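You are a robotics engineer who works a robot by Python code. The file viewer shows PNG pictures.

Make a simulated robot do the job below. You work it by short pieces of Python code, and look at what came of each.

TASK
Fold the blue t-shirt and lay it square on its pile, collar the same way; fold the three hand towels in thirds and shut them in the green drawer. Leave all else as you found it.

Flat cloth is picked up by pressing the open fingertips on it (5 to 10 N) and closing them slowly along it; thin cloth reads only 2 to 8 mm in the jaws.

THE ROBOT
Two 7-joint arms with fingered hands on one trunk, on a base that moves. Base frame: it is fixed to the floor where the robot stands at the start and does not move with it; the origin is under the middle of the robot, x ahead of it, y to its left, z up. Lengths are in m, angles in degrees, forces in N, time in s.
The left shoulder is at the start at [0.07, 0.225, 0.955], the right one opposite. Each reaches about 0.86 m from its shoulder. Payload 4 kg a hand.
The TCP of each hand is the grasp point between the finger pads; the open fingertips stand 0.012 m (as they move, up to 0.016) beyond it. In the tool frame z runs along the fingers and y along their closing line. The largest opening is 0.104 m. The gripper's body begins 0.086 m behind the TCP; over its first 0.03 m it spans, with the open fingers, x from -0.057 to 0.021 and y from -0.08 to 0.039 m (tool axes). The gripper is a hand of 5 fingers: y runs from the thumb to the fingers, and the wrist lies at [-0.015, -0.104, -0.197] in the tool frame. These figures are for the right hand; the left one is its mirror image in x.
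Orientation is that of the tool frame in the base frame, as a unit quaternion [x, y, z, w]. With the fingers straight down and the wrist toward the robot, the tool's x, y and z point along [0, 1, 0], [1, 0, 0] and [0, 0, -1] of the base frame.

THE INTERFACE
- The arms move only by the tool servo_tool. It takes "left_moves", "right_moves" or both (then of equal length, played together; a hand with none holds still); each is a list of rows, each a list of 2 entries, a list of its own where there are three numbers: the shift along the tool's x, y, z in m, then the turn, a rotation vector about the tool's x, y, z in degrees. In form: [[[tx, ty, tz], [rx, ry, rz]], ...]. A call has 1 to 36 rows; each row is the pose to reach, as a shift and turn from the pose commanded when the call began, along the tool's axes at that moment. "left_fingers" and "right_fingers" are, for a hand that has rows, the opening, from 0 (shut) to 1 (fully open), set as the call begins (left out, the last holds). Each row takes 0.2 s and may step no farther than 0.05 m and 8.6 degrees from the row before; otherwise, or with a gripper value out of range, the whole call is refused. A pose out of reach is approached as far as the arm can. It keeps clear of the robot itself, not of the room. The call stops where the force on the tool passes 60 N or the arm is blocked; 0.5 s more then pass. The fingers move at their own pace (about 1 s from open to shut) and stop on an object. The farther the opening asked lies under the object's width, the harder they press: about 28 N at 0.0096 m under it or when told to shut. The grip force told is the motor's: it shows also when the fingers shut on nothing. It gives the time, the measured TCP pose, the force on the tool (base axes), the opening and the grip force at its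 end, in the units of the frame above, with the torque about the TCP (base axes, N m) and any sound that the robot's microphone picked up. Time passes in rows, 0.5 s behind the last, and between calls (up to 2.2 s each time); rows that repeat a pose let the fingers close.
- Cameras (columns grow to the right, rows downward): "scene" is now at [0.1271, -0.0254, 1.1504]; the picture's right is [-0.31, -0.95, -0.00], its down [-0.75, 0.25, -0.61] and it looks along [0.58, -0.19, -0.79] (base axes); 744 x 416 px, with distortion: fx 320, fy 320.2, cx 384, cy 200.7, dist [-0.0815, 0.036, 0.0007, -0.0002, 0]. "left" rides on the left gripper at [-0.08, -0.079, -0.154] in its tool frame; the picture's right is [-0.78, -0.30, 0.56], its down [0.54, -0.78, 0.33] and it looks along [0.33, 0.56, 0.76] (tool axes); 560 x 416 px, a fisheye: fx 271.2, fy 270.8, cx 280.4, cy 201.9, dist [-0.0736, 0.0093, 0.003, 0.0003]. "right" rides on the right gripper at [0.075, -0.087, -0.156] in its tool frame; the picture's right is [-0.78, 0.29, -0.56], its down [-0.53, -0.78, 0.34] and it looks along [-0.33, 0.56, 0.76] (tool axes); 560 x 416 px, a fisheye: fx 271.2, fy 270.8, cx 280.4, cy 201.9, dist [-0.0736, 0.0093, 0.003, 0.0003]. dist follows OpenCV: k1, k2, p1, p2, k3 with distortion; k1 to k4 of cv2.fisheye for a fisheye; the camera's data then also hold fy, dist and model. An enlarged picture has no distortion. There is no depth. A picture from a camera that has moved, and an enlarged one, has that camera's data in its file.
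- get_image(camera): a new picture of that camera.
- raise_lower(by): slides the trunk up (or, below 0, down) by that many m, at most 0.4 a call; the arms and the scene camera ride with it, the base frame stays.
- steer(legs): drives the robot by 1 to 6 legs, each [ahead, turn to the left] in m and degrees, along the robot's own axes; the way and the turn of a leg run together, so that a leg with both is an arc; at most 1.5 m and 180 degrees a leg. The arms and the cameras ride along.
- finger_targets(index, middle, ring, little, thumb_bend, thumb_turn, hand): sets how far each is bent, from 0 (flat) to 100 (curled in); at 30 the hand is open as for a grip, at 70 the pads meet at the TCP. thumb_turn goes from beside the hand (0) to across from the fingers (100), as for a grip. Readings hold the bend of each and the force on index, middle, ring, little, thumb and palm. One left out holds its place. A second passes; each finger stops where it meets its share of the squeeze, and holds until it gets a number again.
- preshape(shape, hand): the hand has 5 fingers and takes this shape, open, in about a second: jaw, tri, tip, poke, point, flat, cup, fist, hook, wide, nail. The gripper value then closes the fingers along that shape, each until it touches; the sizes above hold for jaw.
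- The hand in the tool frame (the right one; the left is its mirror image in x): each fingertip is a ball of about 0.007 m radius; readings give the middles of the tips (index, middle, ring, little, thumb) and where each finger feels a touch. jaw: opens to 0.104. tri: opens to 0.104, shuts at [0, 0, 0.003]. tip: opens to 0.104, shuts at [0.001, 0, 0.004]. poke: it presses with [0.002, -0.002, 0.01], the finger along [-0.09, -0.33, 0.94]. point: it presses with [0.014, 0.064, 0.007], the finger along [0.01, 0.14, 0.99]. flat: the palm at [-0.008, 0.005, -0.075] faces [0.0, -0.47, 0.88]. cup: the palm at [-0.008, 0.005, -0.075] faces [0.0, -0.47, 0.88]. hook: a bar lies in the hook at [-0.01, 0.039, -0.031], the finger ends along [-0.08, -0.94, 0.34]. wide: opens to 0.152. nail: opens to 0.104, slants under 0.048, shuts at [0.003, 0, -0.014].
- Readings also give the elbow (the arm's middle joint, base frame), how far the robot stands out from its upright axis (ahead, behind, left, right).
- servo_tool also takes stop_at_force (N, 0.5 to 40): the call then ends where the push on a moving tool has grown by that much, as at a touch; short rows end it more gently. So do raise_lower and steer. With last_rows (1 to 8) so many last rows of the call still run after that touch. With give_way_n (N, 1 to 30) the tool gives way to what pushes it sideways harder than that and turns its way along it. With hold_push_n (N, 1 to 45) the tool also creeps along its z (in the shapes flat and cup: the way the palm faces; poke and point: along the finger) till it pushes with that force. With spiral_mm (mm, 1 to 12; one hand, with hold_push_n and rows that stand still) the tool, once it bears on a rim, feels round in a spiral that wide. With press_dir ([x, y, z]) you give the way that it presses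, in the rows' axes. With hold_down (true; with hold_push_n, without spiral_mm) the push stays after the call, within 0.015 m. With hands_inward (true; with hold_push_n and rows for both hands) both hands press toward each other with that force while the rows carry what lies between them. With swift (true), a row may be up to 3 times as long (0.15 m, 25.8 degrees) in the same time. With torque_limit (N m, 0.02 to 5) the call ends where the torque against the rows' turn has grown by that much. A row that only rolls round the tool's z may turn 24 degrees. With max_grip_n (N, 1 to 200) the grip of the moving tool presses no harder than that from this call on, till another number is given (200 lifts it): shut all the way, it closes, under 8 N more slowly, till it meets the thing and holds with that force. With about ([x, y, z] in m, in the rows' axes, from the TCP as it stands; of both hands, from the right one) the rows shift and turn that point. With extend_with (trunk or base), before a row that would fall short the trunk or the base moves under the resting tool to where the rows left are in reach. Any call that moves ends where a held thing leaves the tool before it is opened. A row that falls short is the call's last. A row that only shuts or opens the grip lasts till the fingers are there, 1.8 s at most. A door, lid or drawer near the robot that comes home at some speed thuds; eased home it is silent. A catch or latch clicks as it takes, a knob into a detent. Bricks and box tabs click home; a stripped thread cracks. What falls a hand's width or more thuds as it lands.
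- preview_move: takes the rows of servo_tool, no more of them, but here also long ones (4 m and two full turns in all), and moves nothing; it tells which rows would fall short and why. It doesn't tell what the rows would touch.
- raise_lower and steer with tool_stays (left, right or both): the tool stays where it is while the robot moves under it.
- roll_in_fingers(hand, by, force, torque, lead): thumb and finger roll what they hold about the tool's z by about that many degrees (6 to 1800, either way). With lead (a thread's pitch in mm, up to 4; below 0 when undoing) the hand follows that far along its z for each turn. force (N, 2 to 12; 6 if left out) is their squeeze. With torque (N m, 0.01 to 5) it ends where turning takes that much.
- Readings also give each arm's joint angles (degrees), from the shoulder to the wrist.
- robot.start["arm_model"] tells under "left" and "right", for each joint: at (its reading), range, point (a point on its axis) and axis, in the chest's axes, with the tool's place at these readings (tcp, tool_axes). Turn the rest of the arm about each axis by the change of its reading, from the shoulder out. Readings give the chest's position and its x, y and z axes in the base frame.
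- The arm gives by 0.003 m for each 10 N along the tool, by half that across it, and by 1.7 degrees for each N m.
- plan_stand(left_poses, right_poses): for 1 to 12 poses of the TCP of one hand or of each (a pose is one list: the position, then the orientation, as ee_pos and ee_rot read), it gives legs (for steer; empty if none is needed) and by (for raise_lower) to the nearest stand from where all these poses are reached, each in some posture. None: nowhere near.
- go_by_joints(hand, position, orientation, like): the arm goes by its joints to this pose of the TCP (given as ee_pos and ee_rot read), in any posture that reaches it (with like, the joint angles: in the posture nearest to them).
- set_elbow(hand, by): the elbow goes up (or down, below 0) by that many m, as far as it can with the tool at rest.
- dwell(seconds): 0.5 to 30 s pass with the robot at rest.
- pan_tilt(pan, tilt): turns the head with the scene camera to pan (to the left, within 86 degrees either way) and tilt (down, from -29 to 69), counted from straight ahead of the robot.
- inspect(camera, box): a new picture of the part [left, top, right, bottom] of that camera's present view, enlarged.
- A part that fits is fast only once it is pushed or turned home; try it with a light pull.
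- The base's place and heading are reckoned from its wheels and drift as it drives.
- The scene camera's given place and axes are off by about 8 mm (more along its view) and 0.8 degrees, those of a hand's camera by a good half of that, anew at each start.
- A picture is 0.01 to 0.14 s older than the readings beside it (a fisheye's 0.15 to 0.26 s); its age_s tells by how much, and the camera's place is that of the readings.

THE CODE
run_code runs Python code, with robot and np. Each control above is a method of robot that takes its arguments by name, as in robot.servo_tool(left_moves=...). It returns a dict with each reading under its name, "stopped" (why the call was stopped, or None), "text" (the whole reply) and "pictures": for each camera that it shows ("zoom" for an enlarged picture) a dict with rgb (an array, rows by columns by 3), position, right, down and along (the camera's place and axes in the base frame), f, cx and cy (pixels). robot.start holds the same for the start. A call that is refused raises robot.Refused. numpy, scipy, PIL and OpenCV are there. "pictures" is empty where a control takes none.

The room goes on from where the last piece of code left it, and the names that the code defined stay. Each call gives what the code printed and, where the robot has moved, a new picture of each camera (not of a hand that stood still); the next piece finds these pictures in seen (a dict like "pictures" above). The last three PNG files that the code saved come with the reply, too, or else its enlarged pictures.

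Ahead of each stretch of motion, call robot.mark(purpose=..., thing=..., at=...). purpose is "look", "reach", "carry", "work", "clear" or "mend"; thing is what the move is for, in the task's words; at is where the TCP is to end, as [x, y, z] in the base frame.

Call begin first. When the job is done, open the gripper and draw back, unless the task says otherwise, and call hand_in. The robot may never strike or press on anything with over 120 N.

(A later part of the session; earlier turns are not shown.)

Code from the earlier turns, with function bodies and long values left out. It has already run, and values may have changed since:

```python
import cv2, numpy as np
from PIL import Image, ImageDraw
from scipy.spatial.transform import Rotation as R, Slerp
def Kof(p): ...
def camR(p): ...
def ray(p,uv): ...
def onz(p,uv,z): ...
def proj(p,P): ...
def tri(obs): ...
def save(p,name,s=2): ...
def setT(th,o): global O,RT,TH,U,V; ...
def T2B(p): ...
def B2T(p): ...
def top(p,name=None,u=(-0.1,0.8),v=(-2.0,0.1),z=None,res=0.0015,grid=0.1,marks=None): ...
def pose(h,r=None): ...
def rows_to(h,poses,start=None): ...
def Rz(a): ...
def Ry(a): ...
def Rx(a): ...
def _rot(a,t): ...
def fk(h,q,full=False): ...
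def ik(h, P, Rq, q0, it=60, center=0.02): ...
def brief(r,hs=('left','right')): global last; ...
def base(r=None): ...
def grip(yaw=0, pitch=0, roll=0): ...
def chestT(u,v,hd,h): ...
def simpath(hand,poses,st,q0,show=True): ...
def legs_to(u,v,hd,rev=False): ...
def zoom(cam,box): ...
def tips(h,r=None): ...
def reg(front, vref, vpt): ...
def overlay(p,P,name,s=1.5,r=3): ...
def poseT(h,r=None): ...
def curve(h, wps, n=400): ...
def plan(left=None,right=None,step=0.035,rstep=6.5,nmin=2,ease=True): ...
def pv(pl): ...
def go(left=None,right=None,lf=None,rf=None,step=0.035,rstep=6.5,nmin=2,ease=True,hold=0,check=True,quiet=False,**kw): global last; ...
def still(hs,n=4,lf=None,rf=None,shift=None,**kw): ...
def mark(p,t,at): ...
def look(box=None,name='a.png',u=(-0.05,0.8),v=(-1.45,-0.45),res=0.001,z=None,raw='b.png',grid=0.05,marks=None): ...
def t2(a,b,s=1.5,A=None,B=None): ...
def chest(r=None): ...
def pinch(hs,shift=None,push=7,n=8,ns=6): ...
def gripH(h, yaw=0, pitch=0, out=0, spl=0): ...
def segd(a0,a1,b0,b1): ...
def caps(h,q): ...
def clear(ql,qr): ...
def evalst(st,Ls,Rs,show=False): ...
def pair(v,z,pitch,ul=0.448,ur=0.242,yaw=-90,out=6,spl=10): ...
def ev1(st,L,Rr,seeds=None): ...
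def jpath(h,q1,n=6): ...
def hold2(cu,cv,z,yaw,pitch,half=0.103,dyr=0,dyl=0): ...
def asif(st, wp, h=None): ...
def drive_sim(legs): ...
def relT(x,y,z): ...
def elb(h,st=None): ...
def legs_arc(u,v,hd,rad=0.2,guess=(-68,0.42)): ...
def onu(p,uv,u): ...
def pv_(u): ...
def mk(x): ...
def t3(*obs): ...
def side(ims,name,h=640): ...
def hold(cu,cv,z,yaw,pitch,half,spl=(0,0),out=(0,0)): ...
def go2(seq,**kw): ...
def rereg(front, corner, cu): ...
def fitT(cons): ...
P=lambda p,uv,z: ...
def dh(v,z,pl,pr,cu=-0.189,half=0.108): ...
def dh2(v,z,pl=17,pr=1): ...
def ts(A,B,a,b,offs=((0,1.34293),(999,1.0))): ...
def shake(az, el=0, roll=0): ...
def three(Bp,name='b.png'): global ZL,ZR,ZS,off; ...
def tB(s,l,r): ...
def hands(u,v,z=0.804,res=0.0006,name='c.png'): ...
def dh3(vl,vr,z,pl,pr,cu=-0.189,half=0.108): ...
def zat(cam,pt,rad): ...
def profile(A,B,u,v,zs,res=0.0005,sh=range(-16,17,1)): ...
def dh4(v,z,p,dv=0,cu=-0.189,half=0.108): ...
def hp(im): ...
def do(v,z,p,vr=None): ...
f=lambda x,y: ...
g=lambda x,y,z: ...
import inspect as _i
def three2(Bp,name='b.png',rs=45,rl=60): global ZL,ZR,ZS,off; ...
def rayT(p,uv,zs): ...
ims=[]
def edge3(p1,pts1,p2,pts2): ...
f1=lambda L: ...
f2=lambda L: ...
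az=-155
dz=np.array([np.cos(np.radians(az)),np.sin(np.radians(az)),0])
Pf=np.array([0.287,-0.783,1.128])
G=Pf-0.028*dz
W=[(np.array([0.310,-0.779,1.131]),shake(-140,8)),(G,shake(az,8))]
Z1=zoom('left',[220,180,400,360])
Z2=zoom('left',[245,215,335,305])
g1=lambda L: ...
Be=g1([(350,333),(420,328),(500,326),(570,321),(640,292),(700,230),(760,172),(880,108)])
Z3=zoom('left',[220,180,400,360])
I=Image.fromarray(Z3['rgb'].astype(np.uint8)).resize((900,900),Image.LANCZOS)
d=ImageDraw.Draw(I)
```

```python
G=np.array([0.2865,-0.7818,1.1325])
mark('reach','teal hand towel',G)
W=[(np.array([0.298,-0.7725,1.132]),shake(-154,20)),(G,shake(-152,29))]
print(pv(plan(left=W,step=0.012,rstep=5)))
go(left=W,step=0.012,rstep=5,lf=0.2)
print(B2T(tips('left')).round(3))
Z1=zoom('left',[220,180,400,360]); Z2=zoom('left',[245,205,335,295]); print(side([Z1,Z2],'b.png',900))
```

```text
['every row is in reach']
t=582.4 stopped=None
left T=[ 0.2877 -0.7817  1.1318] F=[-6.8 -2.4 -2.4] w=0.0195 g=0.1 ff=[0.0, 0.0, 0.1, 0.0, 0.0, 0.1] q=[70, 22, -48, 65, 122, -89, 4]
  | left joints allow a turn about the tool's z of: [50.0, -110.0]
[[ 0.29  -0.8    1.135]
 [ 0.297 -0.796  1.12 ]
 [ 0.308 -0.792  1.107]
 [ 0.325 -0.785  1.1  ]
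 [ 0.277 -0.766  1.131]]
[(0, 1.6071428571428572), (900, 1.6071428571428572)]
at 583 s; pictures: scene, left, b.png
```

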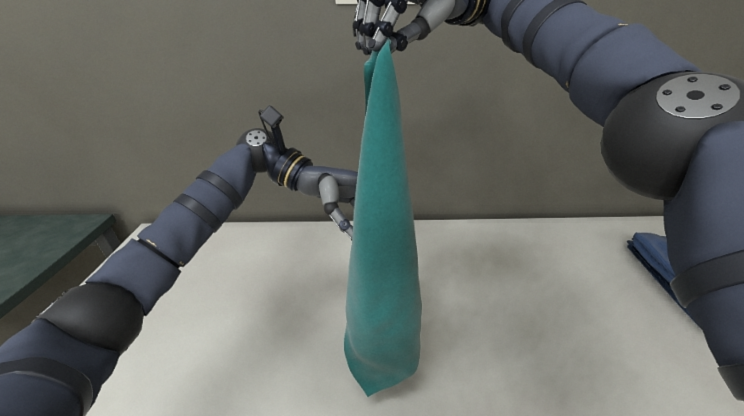

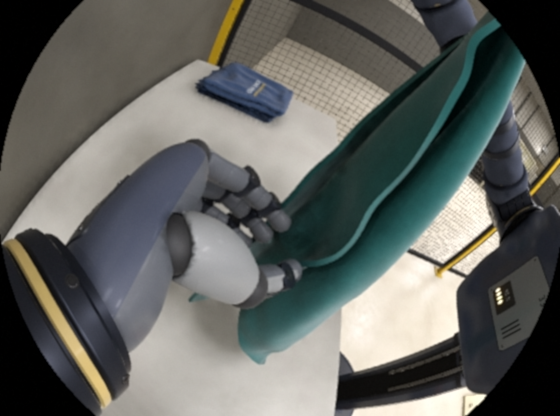

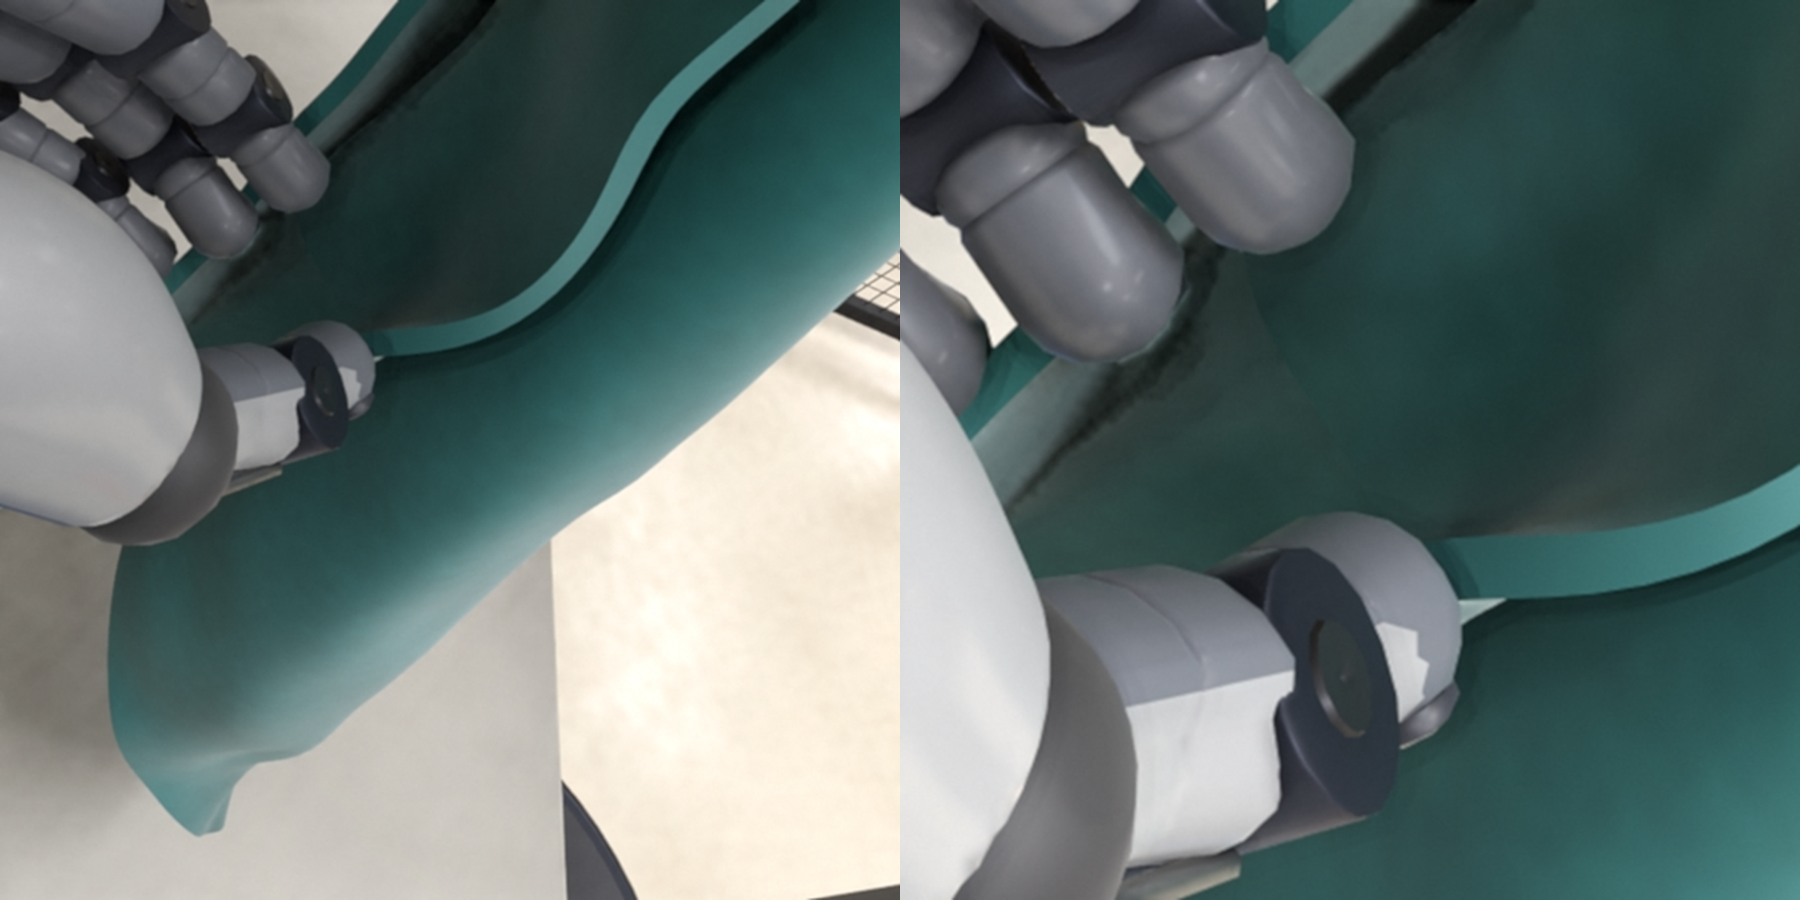

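```python
def overlay(Z,pts,size=900,col=(255,255,0)):
    I=Image.fromarray(Z['rgb'].astype(np.uint8)); s=size/I.height; I=I.resize((int(I.width*s),size),Image.LANCZOS); d=ImageDraw.Draw(I)
    for X in pts:
        c=proj(Z,T2B([X]))[0]*s; d.ellipse([c[0]-4,c[1]-4,c[0]+4,c[1]+4],outline=col)
    return np.array(I)
Z4=zoom('left',[220,180,400,360])
pts=[(0.300,-0.768,1.124),(0.297,-0.766,1.13),(0.291,-0.764,1.141),(0.285,-0.761,1.153),(0.279,-0.759,1.163),(0.302,-0.796,1.086),(0.296,-0.803,1.106),(0.292,-0.81,1.127),(0.287,-0.815,1.154)]+list(B2T(tips('left')))
Zs=zat('scene',[0.28,-0.78,1.13],32)
side([overlay(Z4,pts),overlay(Zs,pts)],'b.png',690); print(B2T(Z4['position']))
```

```text
[ 0.3346 -0.6664  1.277 ]
at 585 s; pictures: b.png
```

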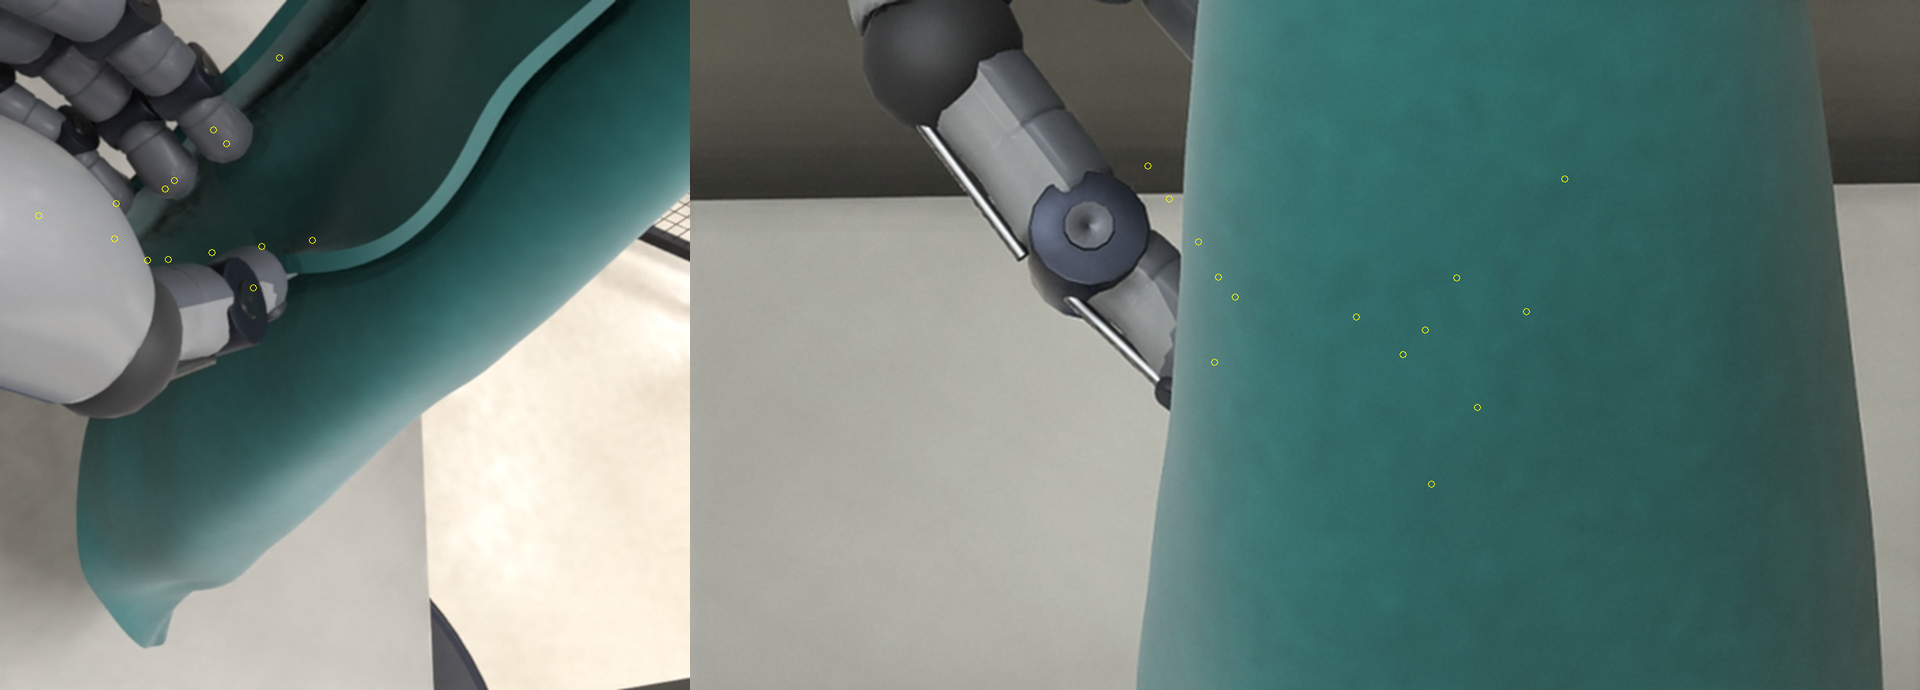

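```python
az=-152
dz=np.array([np.cos(np.radians(az)),np.sin(np.radians(az)),0]); dy=np.array([-dz[1],dz[0],0])
G=np.array([0.2865,-0.7818,1.1325])-0.014*dy-0.003*dz
mark('reach','teal hand towel',G)
go(left=[(G,shake(-152,29))],step=0.006,nmin=3)
print(B2T(tips('left')).round(3))
Z5=zoom('left',[220,180,400,360]); Z2=zoom('left',[245,205,335,295]); side([overlay(Z5,pts[:9]),Z2],'b.png',900)
```

```text
t=585.9 stopped=None
left T=[ 0.2818 -0.7678  1.1335] F=[-5.  -2.1 -4.3] w=0.0195 g=0.0 ff=[0.1, 0.1, 0.0, 0.0, 0.1, 0.1] q=[70, 24, -47, 67, 123, -90, 5]
  | left joints allow a turn about the tool's z of: [50.0, -110.0]
[[ 0.284 -0.786  1.136]
 [ 0.291 -0.782  1.121]
 [ 0.302 -0.778  1.108]
 [ 0.319 -0.771  1.102]
 [ 0.271 -0.753  1.133]]
at 587 s; pictures: scene, left, b.png
```

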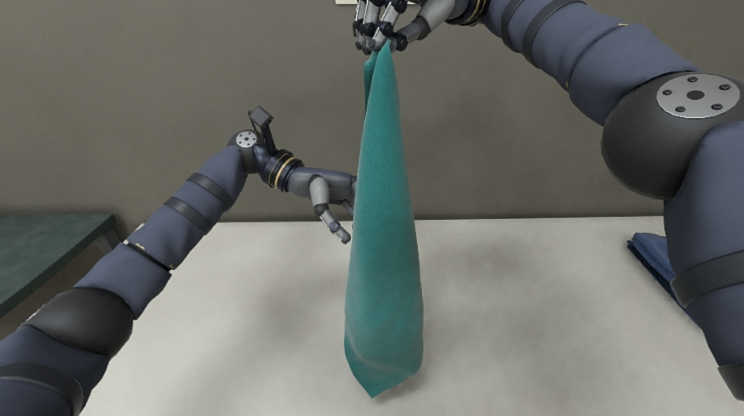

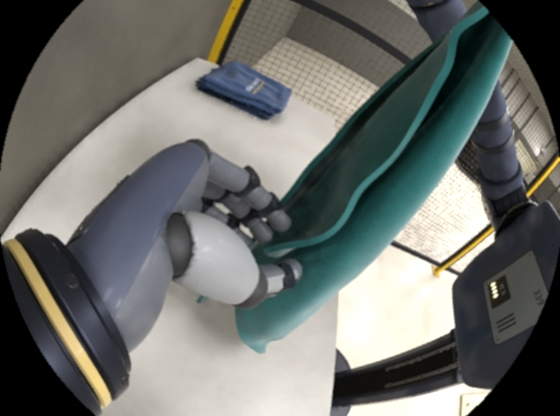

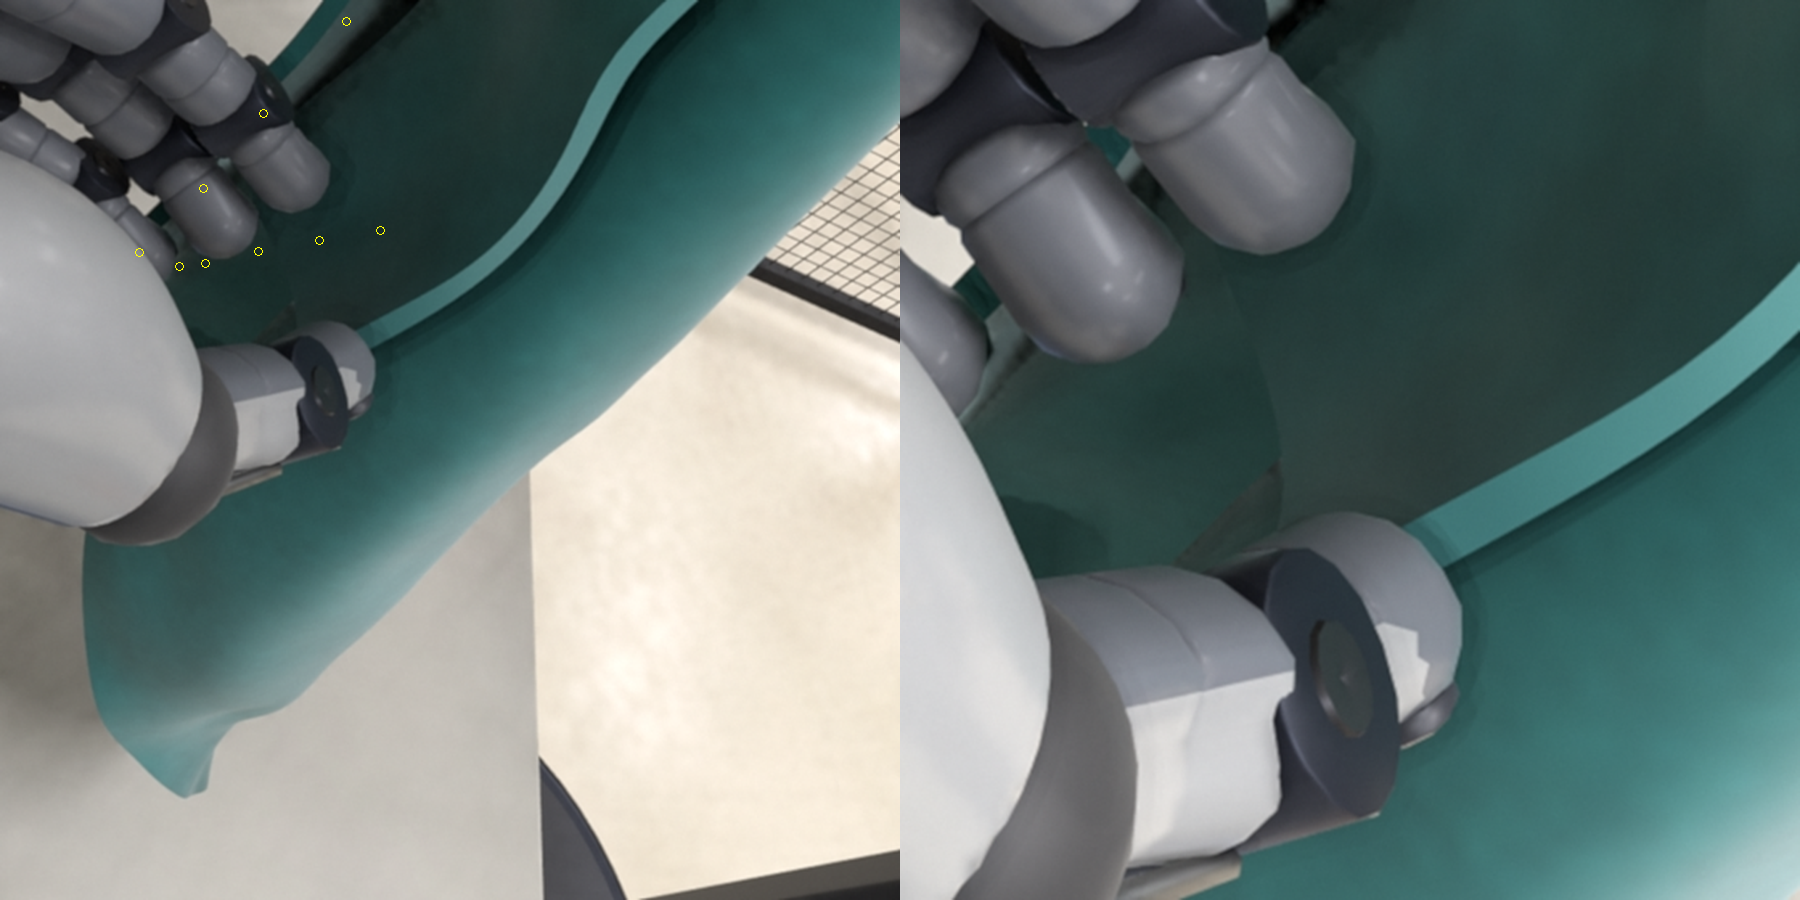

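```python
Z5=zoom('left',[220,180,400,360]); Z2=zoom('left',[245,205,335,295]); side([overlay(Z5,pts[:9]),Z2],'b.png',900)
```

```text
at 589 s; pictures: b.png
```

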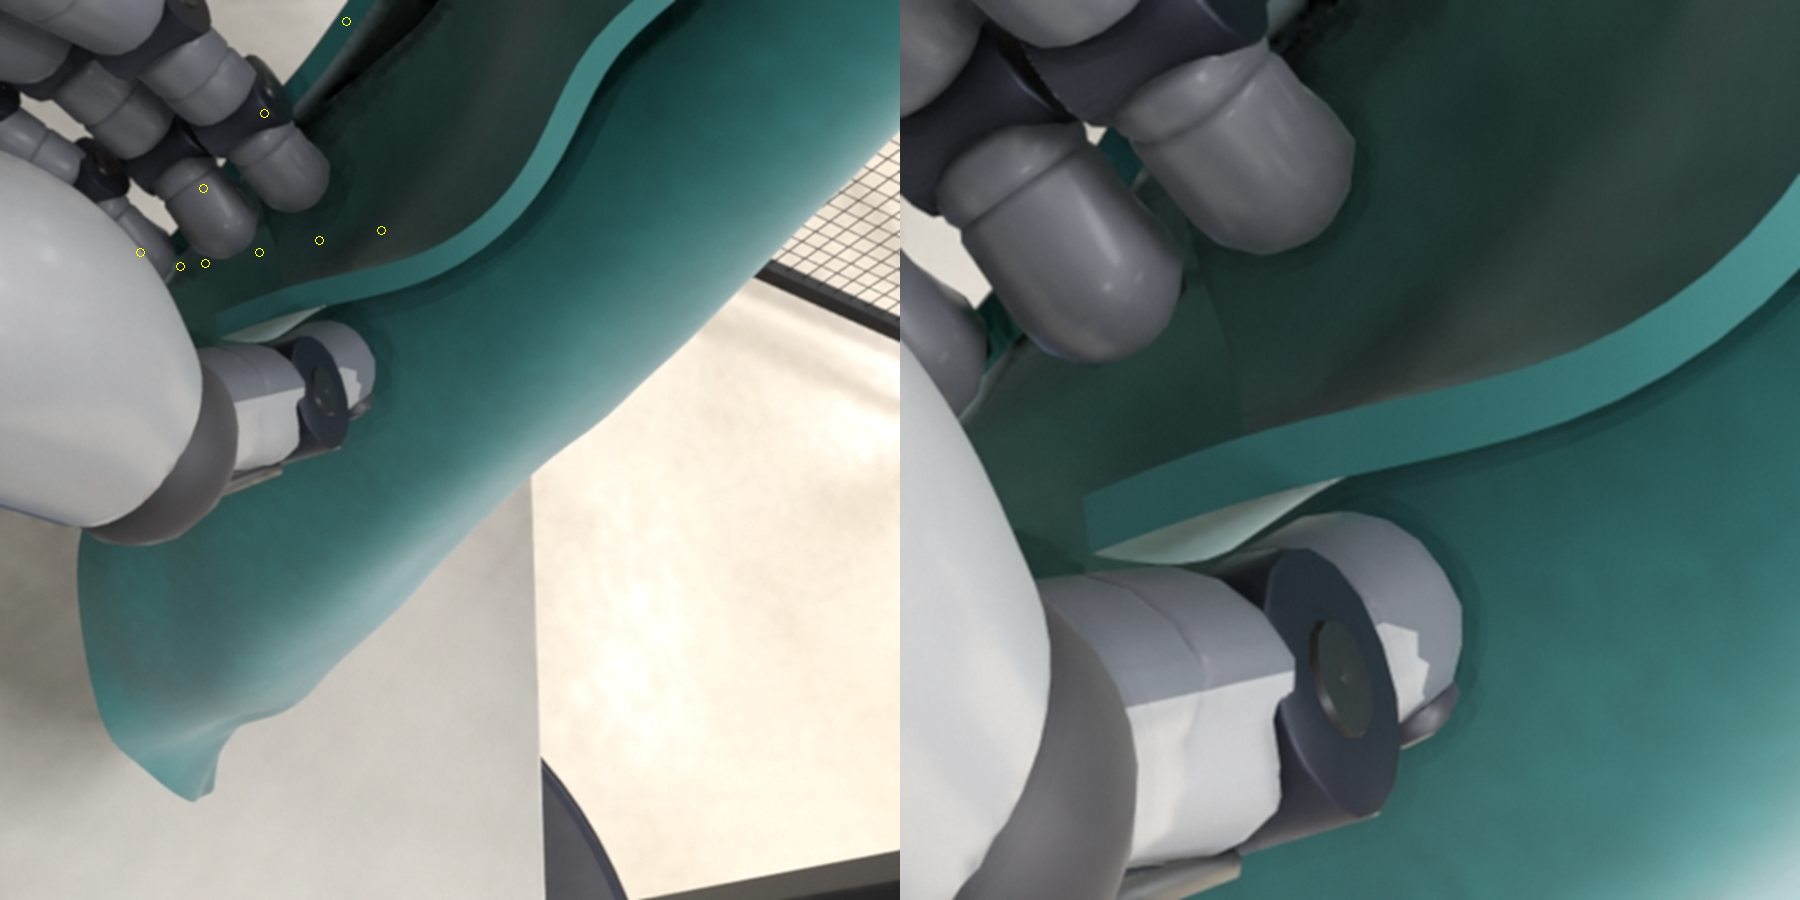

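```python
pl,ql=pose('left')
for z in (1.118,1.123,1.128):
    X=onz(Z2,[((1090-900)/1.607143,523/1.607143)],z)[0]; print(z,B2T(X).round(4),'tool',ql.inv().apply(X-pl).round(4))
```

```text
1.118 [ 0.289  -0.7634  1.118 ] tool [ 0.0177 -0.0004  0.0001]
1.123 [ 0.2903 -0.7599  1.123 ] tool [ 0.0146 -0.0029 -0.0048]
1.128 [ 0.2916 -0.7564  1.128 ] tool [ 0.0116 -0.0053 -0.0096]
at 589 s; pictures: none, as the robot has not moved
```

```python
G=poseT('left')[0]+0.006*dy+0.005*dz+[0,0,-0.002]
mark('reach','teal hand towel',G)
go(left=[(G,shake(-150,29))],step=0.004,nmin=3,lf=0.13,hold=1)
print(B2T(tips('left')).round(3))
Z5=zoom('left',[220,180,400,360]); Z2=zoom('left',[245,205,335,295]); side([overlay(Z5,pts[:9]),Z2],'b.png',900)
```

```text
t=590.6 stopped=None
left T=[ 0.2804 -0.775   1.1313] F=[-3.7 -2.5 -4.5] w=0.0118 g=3.2 ff=[0.0, 0.0, 0.1, 0.0, 0.1, 0.1] q=[69, 25, -47, 69, 122, -88, 6]
  | left joints allow a turn about the tool's z of: [60.0, -110.0]
[[ 0.281 -0.788  1.135]
 [ 0.289 -0.783  1.12 ]
 [ 0.297 -0.776  1.107]
 [ 0.313 -0.769  1.1  ]
 [ 0.276 -0.77   1.132]]
at 591 s; pictures: scene, left, b.png
```

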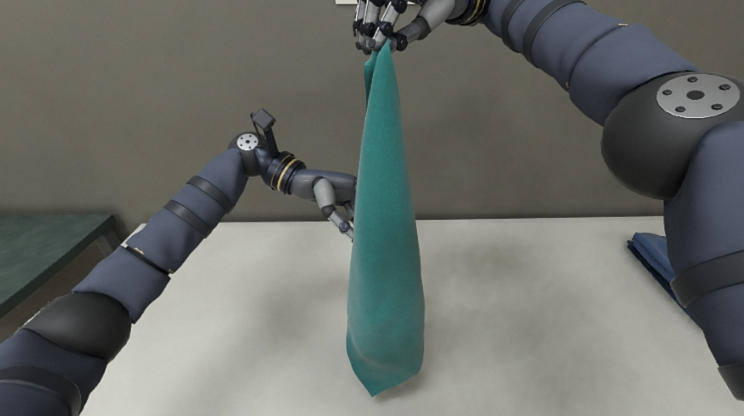

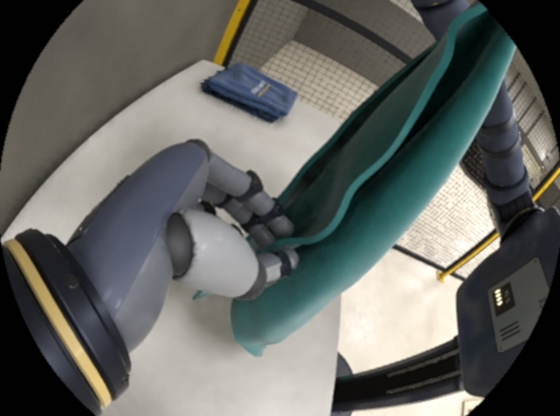

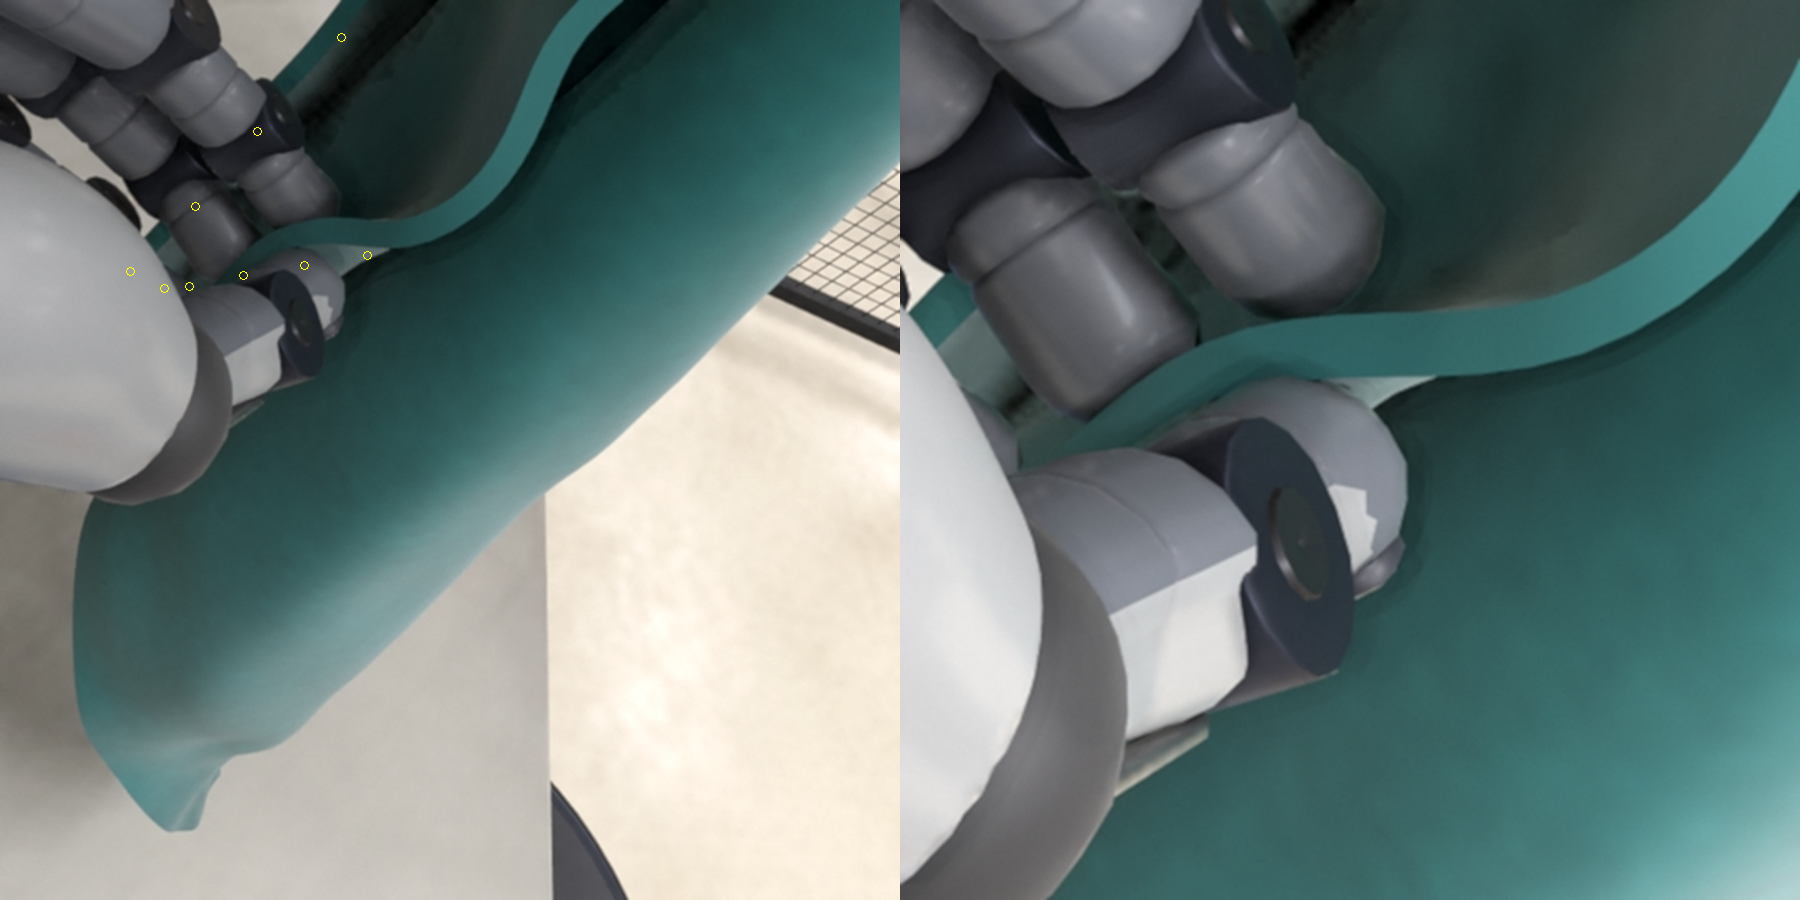

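```python
last=still(('left',),n=3,lf=0,max_grip_n=28)
Z5=zoom('left',[220,180,400,360]); Z2=zoom('left',[245,205,335,295]); side([Z5,Z2],'b.png',700)
CV=-0.80
qR=lambda y,p: grip(y,p)
seqL=[([0.30,-0.735,1.17],shake(-120,31)),([0.32,-0.69,1.25],R.from_quat(Slerp([0,1],R.concatenate([shake(-120,31),grip(0,45)]))(0.5).as_quat())),([0.36,CV+0.124,1.35],grip(0,45))]
seqR=[([0.28,-0.82,1.385],grip(110,50)),([0.31,-0.87,1.37],grip(78,48)),([0.36,CV-0.124,1.35],grip(45,45))]
pl_=plan(seqL,seqR,step=0.025,rstep=6); print(pv(pl_))
for a,b in zip(pl_['left'],pl_['right']):
    cl=a[0]+a[1].apply([-0.08,-0.079,-0.154]); cr=b[0]+b[1].apply([0.075,-0.087,-0.156])
    print(round(np.linalg.norm(a[0]-b[0]),3), round(np.linalg.norm(cl-cr),3), round(np.linalg.norm(cl-b[0]),3),end=' | ')
```

```text
t=595.1 stopped=None
left T=[ 0.2806 -0.7749  1.1313] F=[-4.6 -1.6 -4.2] w=0.0013 g=28.1 ff=[0.0, 0.0, 0.0, 0.0, 0.0, 0.0] q=[69, 25, -47, 69, 122, -88, 6]
  | left joints allow a turn about the tool's z of: [60.0, -110.0]
['every row is in reach']
0.258 0.366 0.196 | 0.252 0.377 0.199 | 0.247 0.388 0.203 | 0.241 0.396 0.207 | 0.236 0.403 0.211 | 0.23 0.406 0.213 | 0.225 0.403 0.213 | 0.222 0.4 0.215 | 0.219 0.396 0.219 | 0.217 0.39 0.225 | 0.216 0.383 0.23 | 0.216 0.374 0.234 | 0.217 0.362 0.238 | 0.217 0.347 0.24 | 0.219 0.332 0.242 | 0.222 0.316 0.244 | 0.226 0.299 0.245 | 0.232 0.281 0.245 | 0.238 0.263 0.244 | 0.245 0.245 0.242 | 0.248 0.237 0.241 |
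at 597 s; pictures: scene, left, b.png
```

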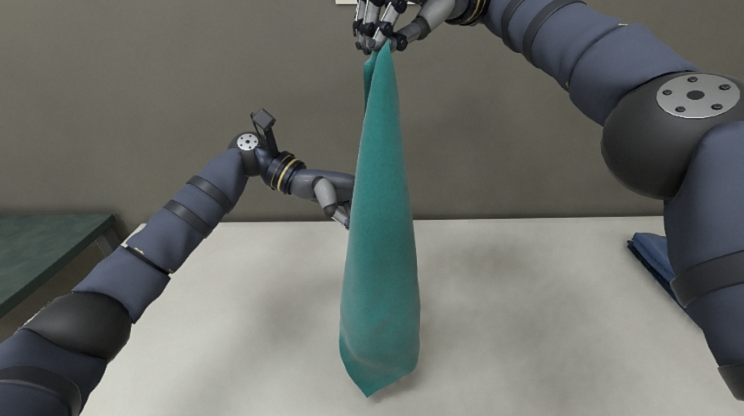

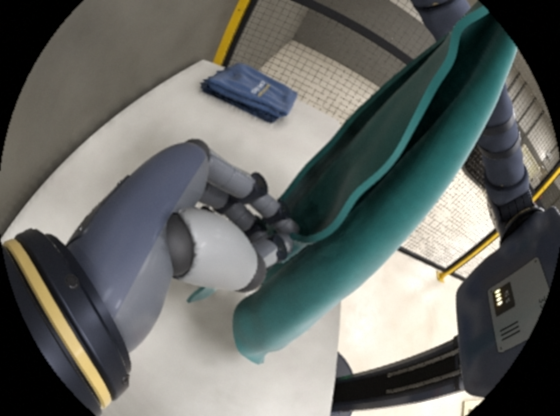

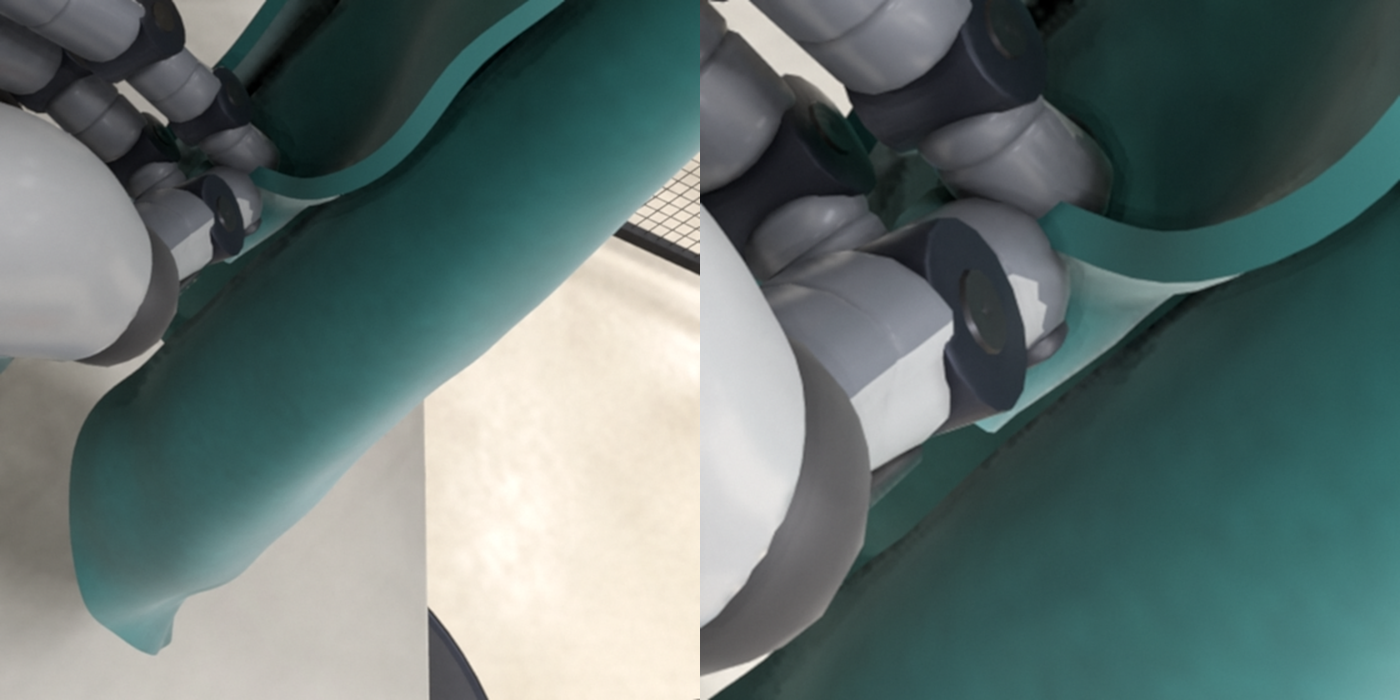

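```python
mark('work','teal hand towel',[0.36,CV+0.124,1.35])
go(seqL,seqR,step=0.025,rstep=6)
ZS=zoom('scene',[230,20,540,330]); save(ZS,'b.png',2.2)
```

```text
t=602.5 stopped=None
left T=[ 0.3603 -0.6761  1.3493] F=[1.4 1.2 2.9] w=0.0000 g=28.0 ff=[0.1, 0.0, 0.0, 0.0, 0.0, 0.0] q=[103, 38, -65, 113, 34, -89, 64]
right T=[ 0.3587 -0.9238  1.3502] F=[-0.8  4.9 -2. ] w=0.0000 g=28.2 ff=[0.0, 0.0, 0.1, 0.0, 0.0, 0.0] q=[151, 44, -138, 98, 12, 13, 116]
  | left joints allow a turn about the tool's z of: [220.0, -110.0] | right joints allow a turn about the tool's z of: [10.0, -340.0]
at 603 s; pictures: scene, right, left, b.png
```

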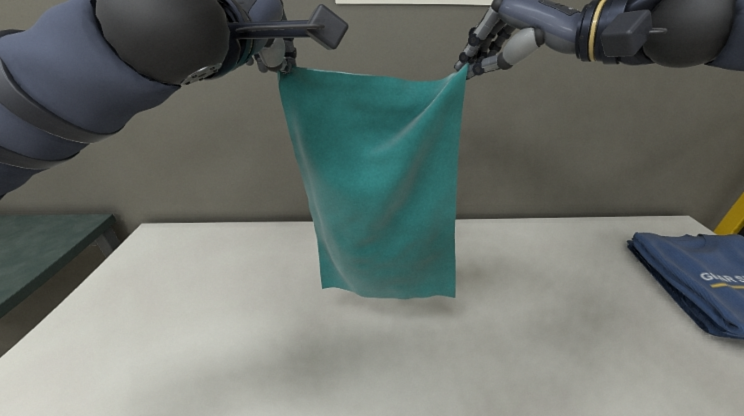

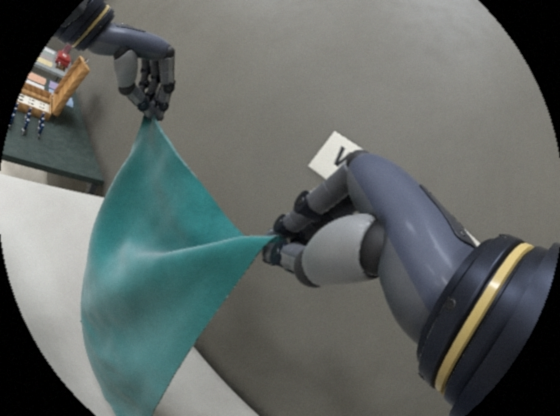

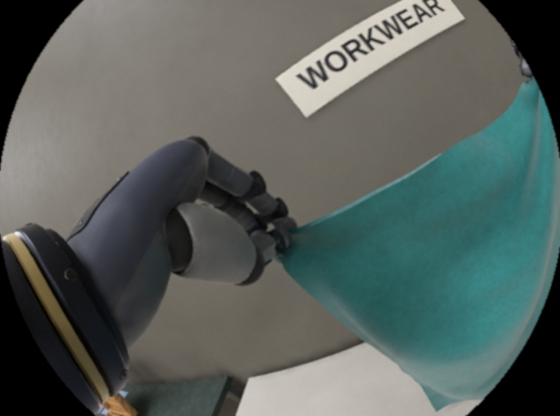

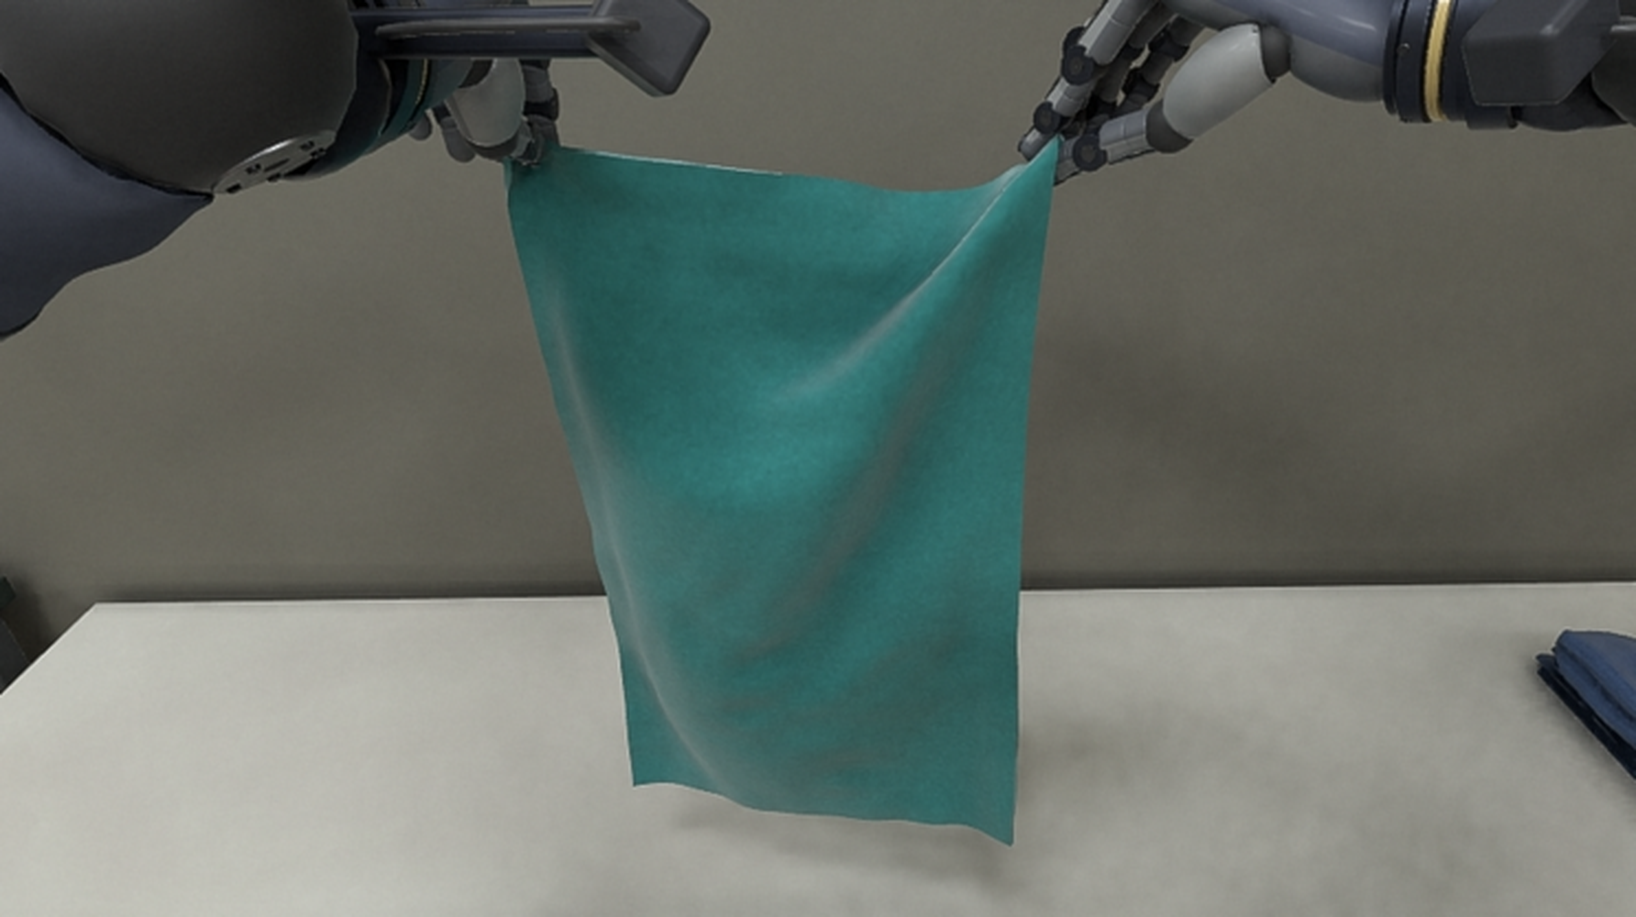

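```python
H=0.132
def hm(cu,z,pl_,yr,pr,du=0.012,H=0.132): return (([cu,CV+H,z],grip(0,pl_)),([cu+du,CV-H,z],grip(yr,pr)))
seq=[hm(0.47,1.335,47,42,45),hm(0.535,1.28,48,40,46),hm(0.495,1.215,42,44,44),hm(0.395,1.13,28,50,40),hm(0.285,1.035,10,56,36),hm(0.185,0.95,-8,62,34),hm(0.105,0.89,-24,66,34)]
pl_=plan([s[0] for s in seq],[s[1] for s in seq],step=0.025); print(len(pl_['left']),pv(pl_))
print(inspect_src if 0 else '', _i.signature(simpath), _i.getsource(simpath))
```

```text
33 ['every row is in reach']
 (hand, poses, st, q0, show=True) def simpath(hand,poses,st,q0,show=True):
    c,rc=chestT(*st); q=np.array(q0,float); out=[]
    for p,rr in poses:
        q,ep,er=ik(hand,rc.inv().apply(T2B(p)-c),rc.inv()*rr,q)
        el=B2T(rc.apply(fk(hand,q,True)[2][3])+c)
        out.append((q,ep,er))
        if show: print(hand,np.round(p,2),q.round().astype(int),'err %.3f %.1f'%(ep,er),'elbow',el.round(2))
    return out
at 605 s; pictures: scene
```

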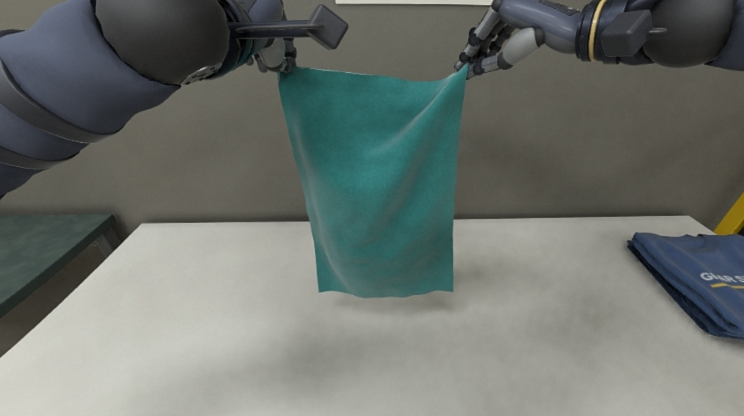

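```python
S=seen['scene']
for px in [(319,292),(453,291),(385,297)]:
    print([B2T(onz(S,[px],z)[0]).round(3) for z in (0.86,0.88,0.90)])
mark('work','teal hand towel',seq[-1][0][0])
go2(seq,step=0.025)
last=robot.pan_tilt(pan=0,tilt=54)
S,Z=look(u=(-0.05,0.65),v=(-1.15,-0.45),res=0.0008)
```

```text
[array([ 0.409, -0.661,  0.86 ]), array([ 0.391, -0.666,  0.88 ]), array([ 0.374, -0.671,  0.9  ])]
[array([ 0.404, -0.97 ,  0.86 ]), array([ 0.387, -0.964,  0.88 ]), array([ 0.37 , -0.958,  0.9  ])]
[array([ 0.391, -0.812,  0.86 ]), array([ 0.375, -0.812,  0.88 ]), array([ 0.358, -0.811,  0.9  ])]
t=611.7 stopped=None
left T=[ 0.105  -0.668   0.8898] F=[-1.  -0.5 -0.3] w=0.0000 g=28.1 ff=[0.1, 0.0, 0.1, 0.0, 0.0, 0.0] q=[62, 48, -81, 135, 55, -93, 85]
right T=[ 0.1158 -0.9312  0.8911] F=[ 1.3  5.1 -1.3] w=0.0000 g=27.7 ff=[0.1, 0.1, 0.1, 0.0, 0.0, 0.1] q=[50, 76, -93, 127, 7, 10, 45]
  | left joints allow a turn about the tool's z of: [250.0, -90.0] | right joints allow a turn about the tool's z of: [10.0, -220.0]
at 613 s; pictures: scene, right, left, a.png, b.png
```

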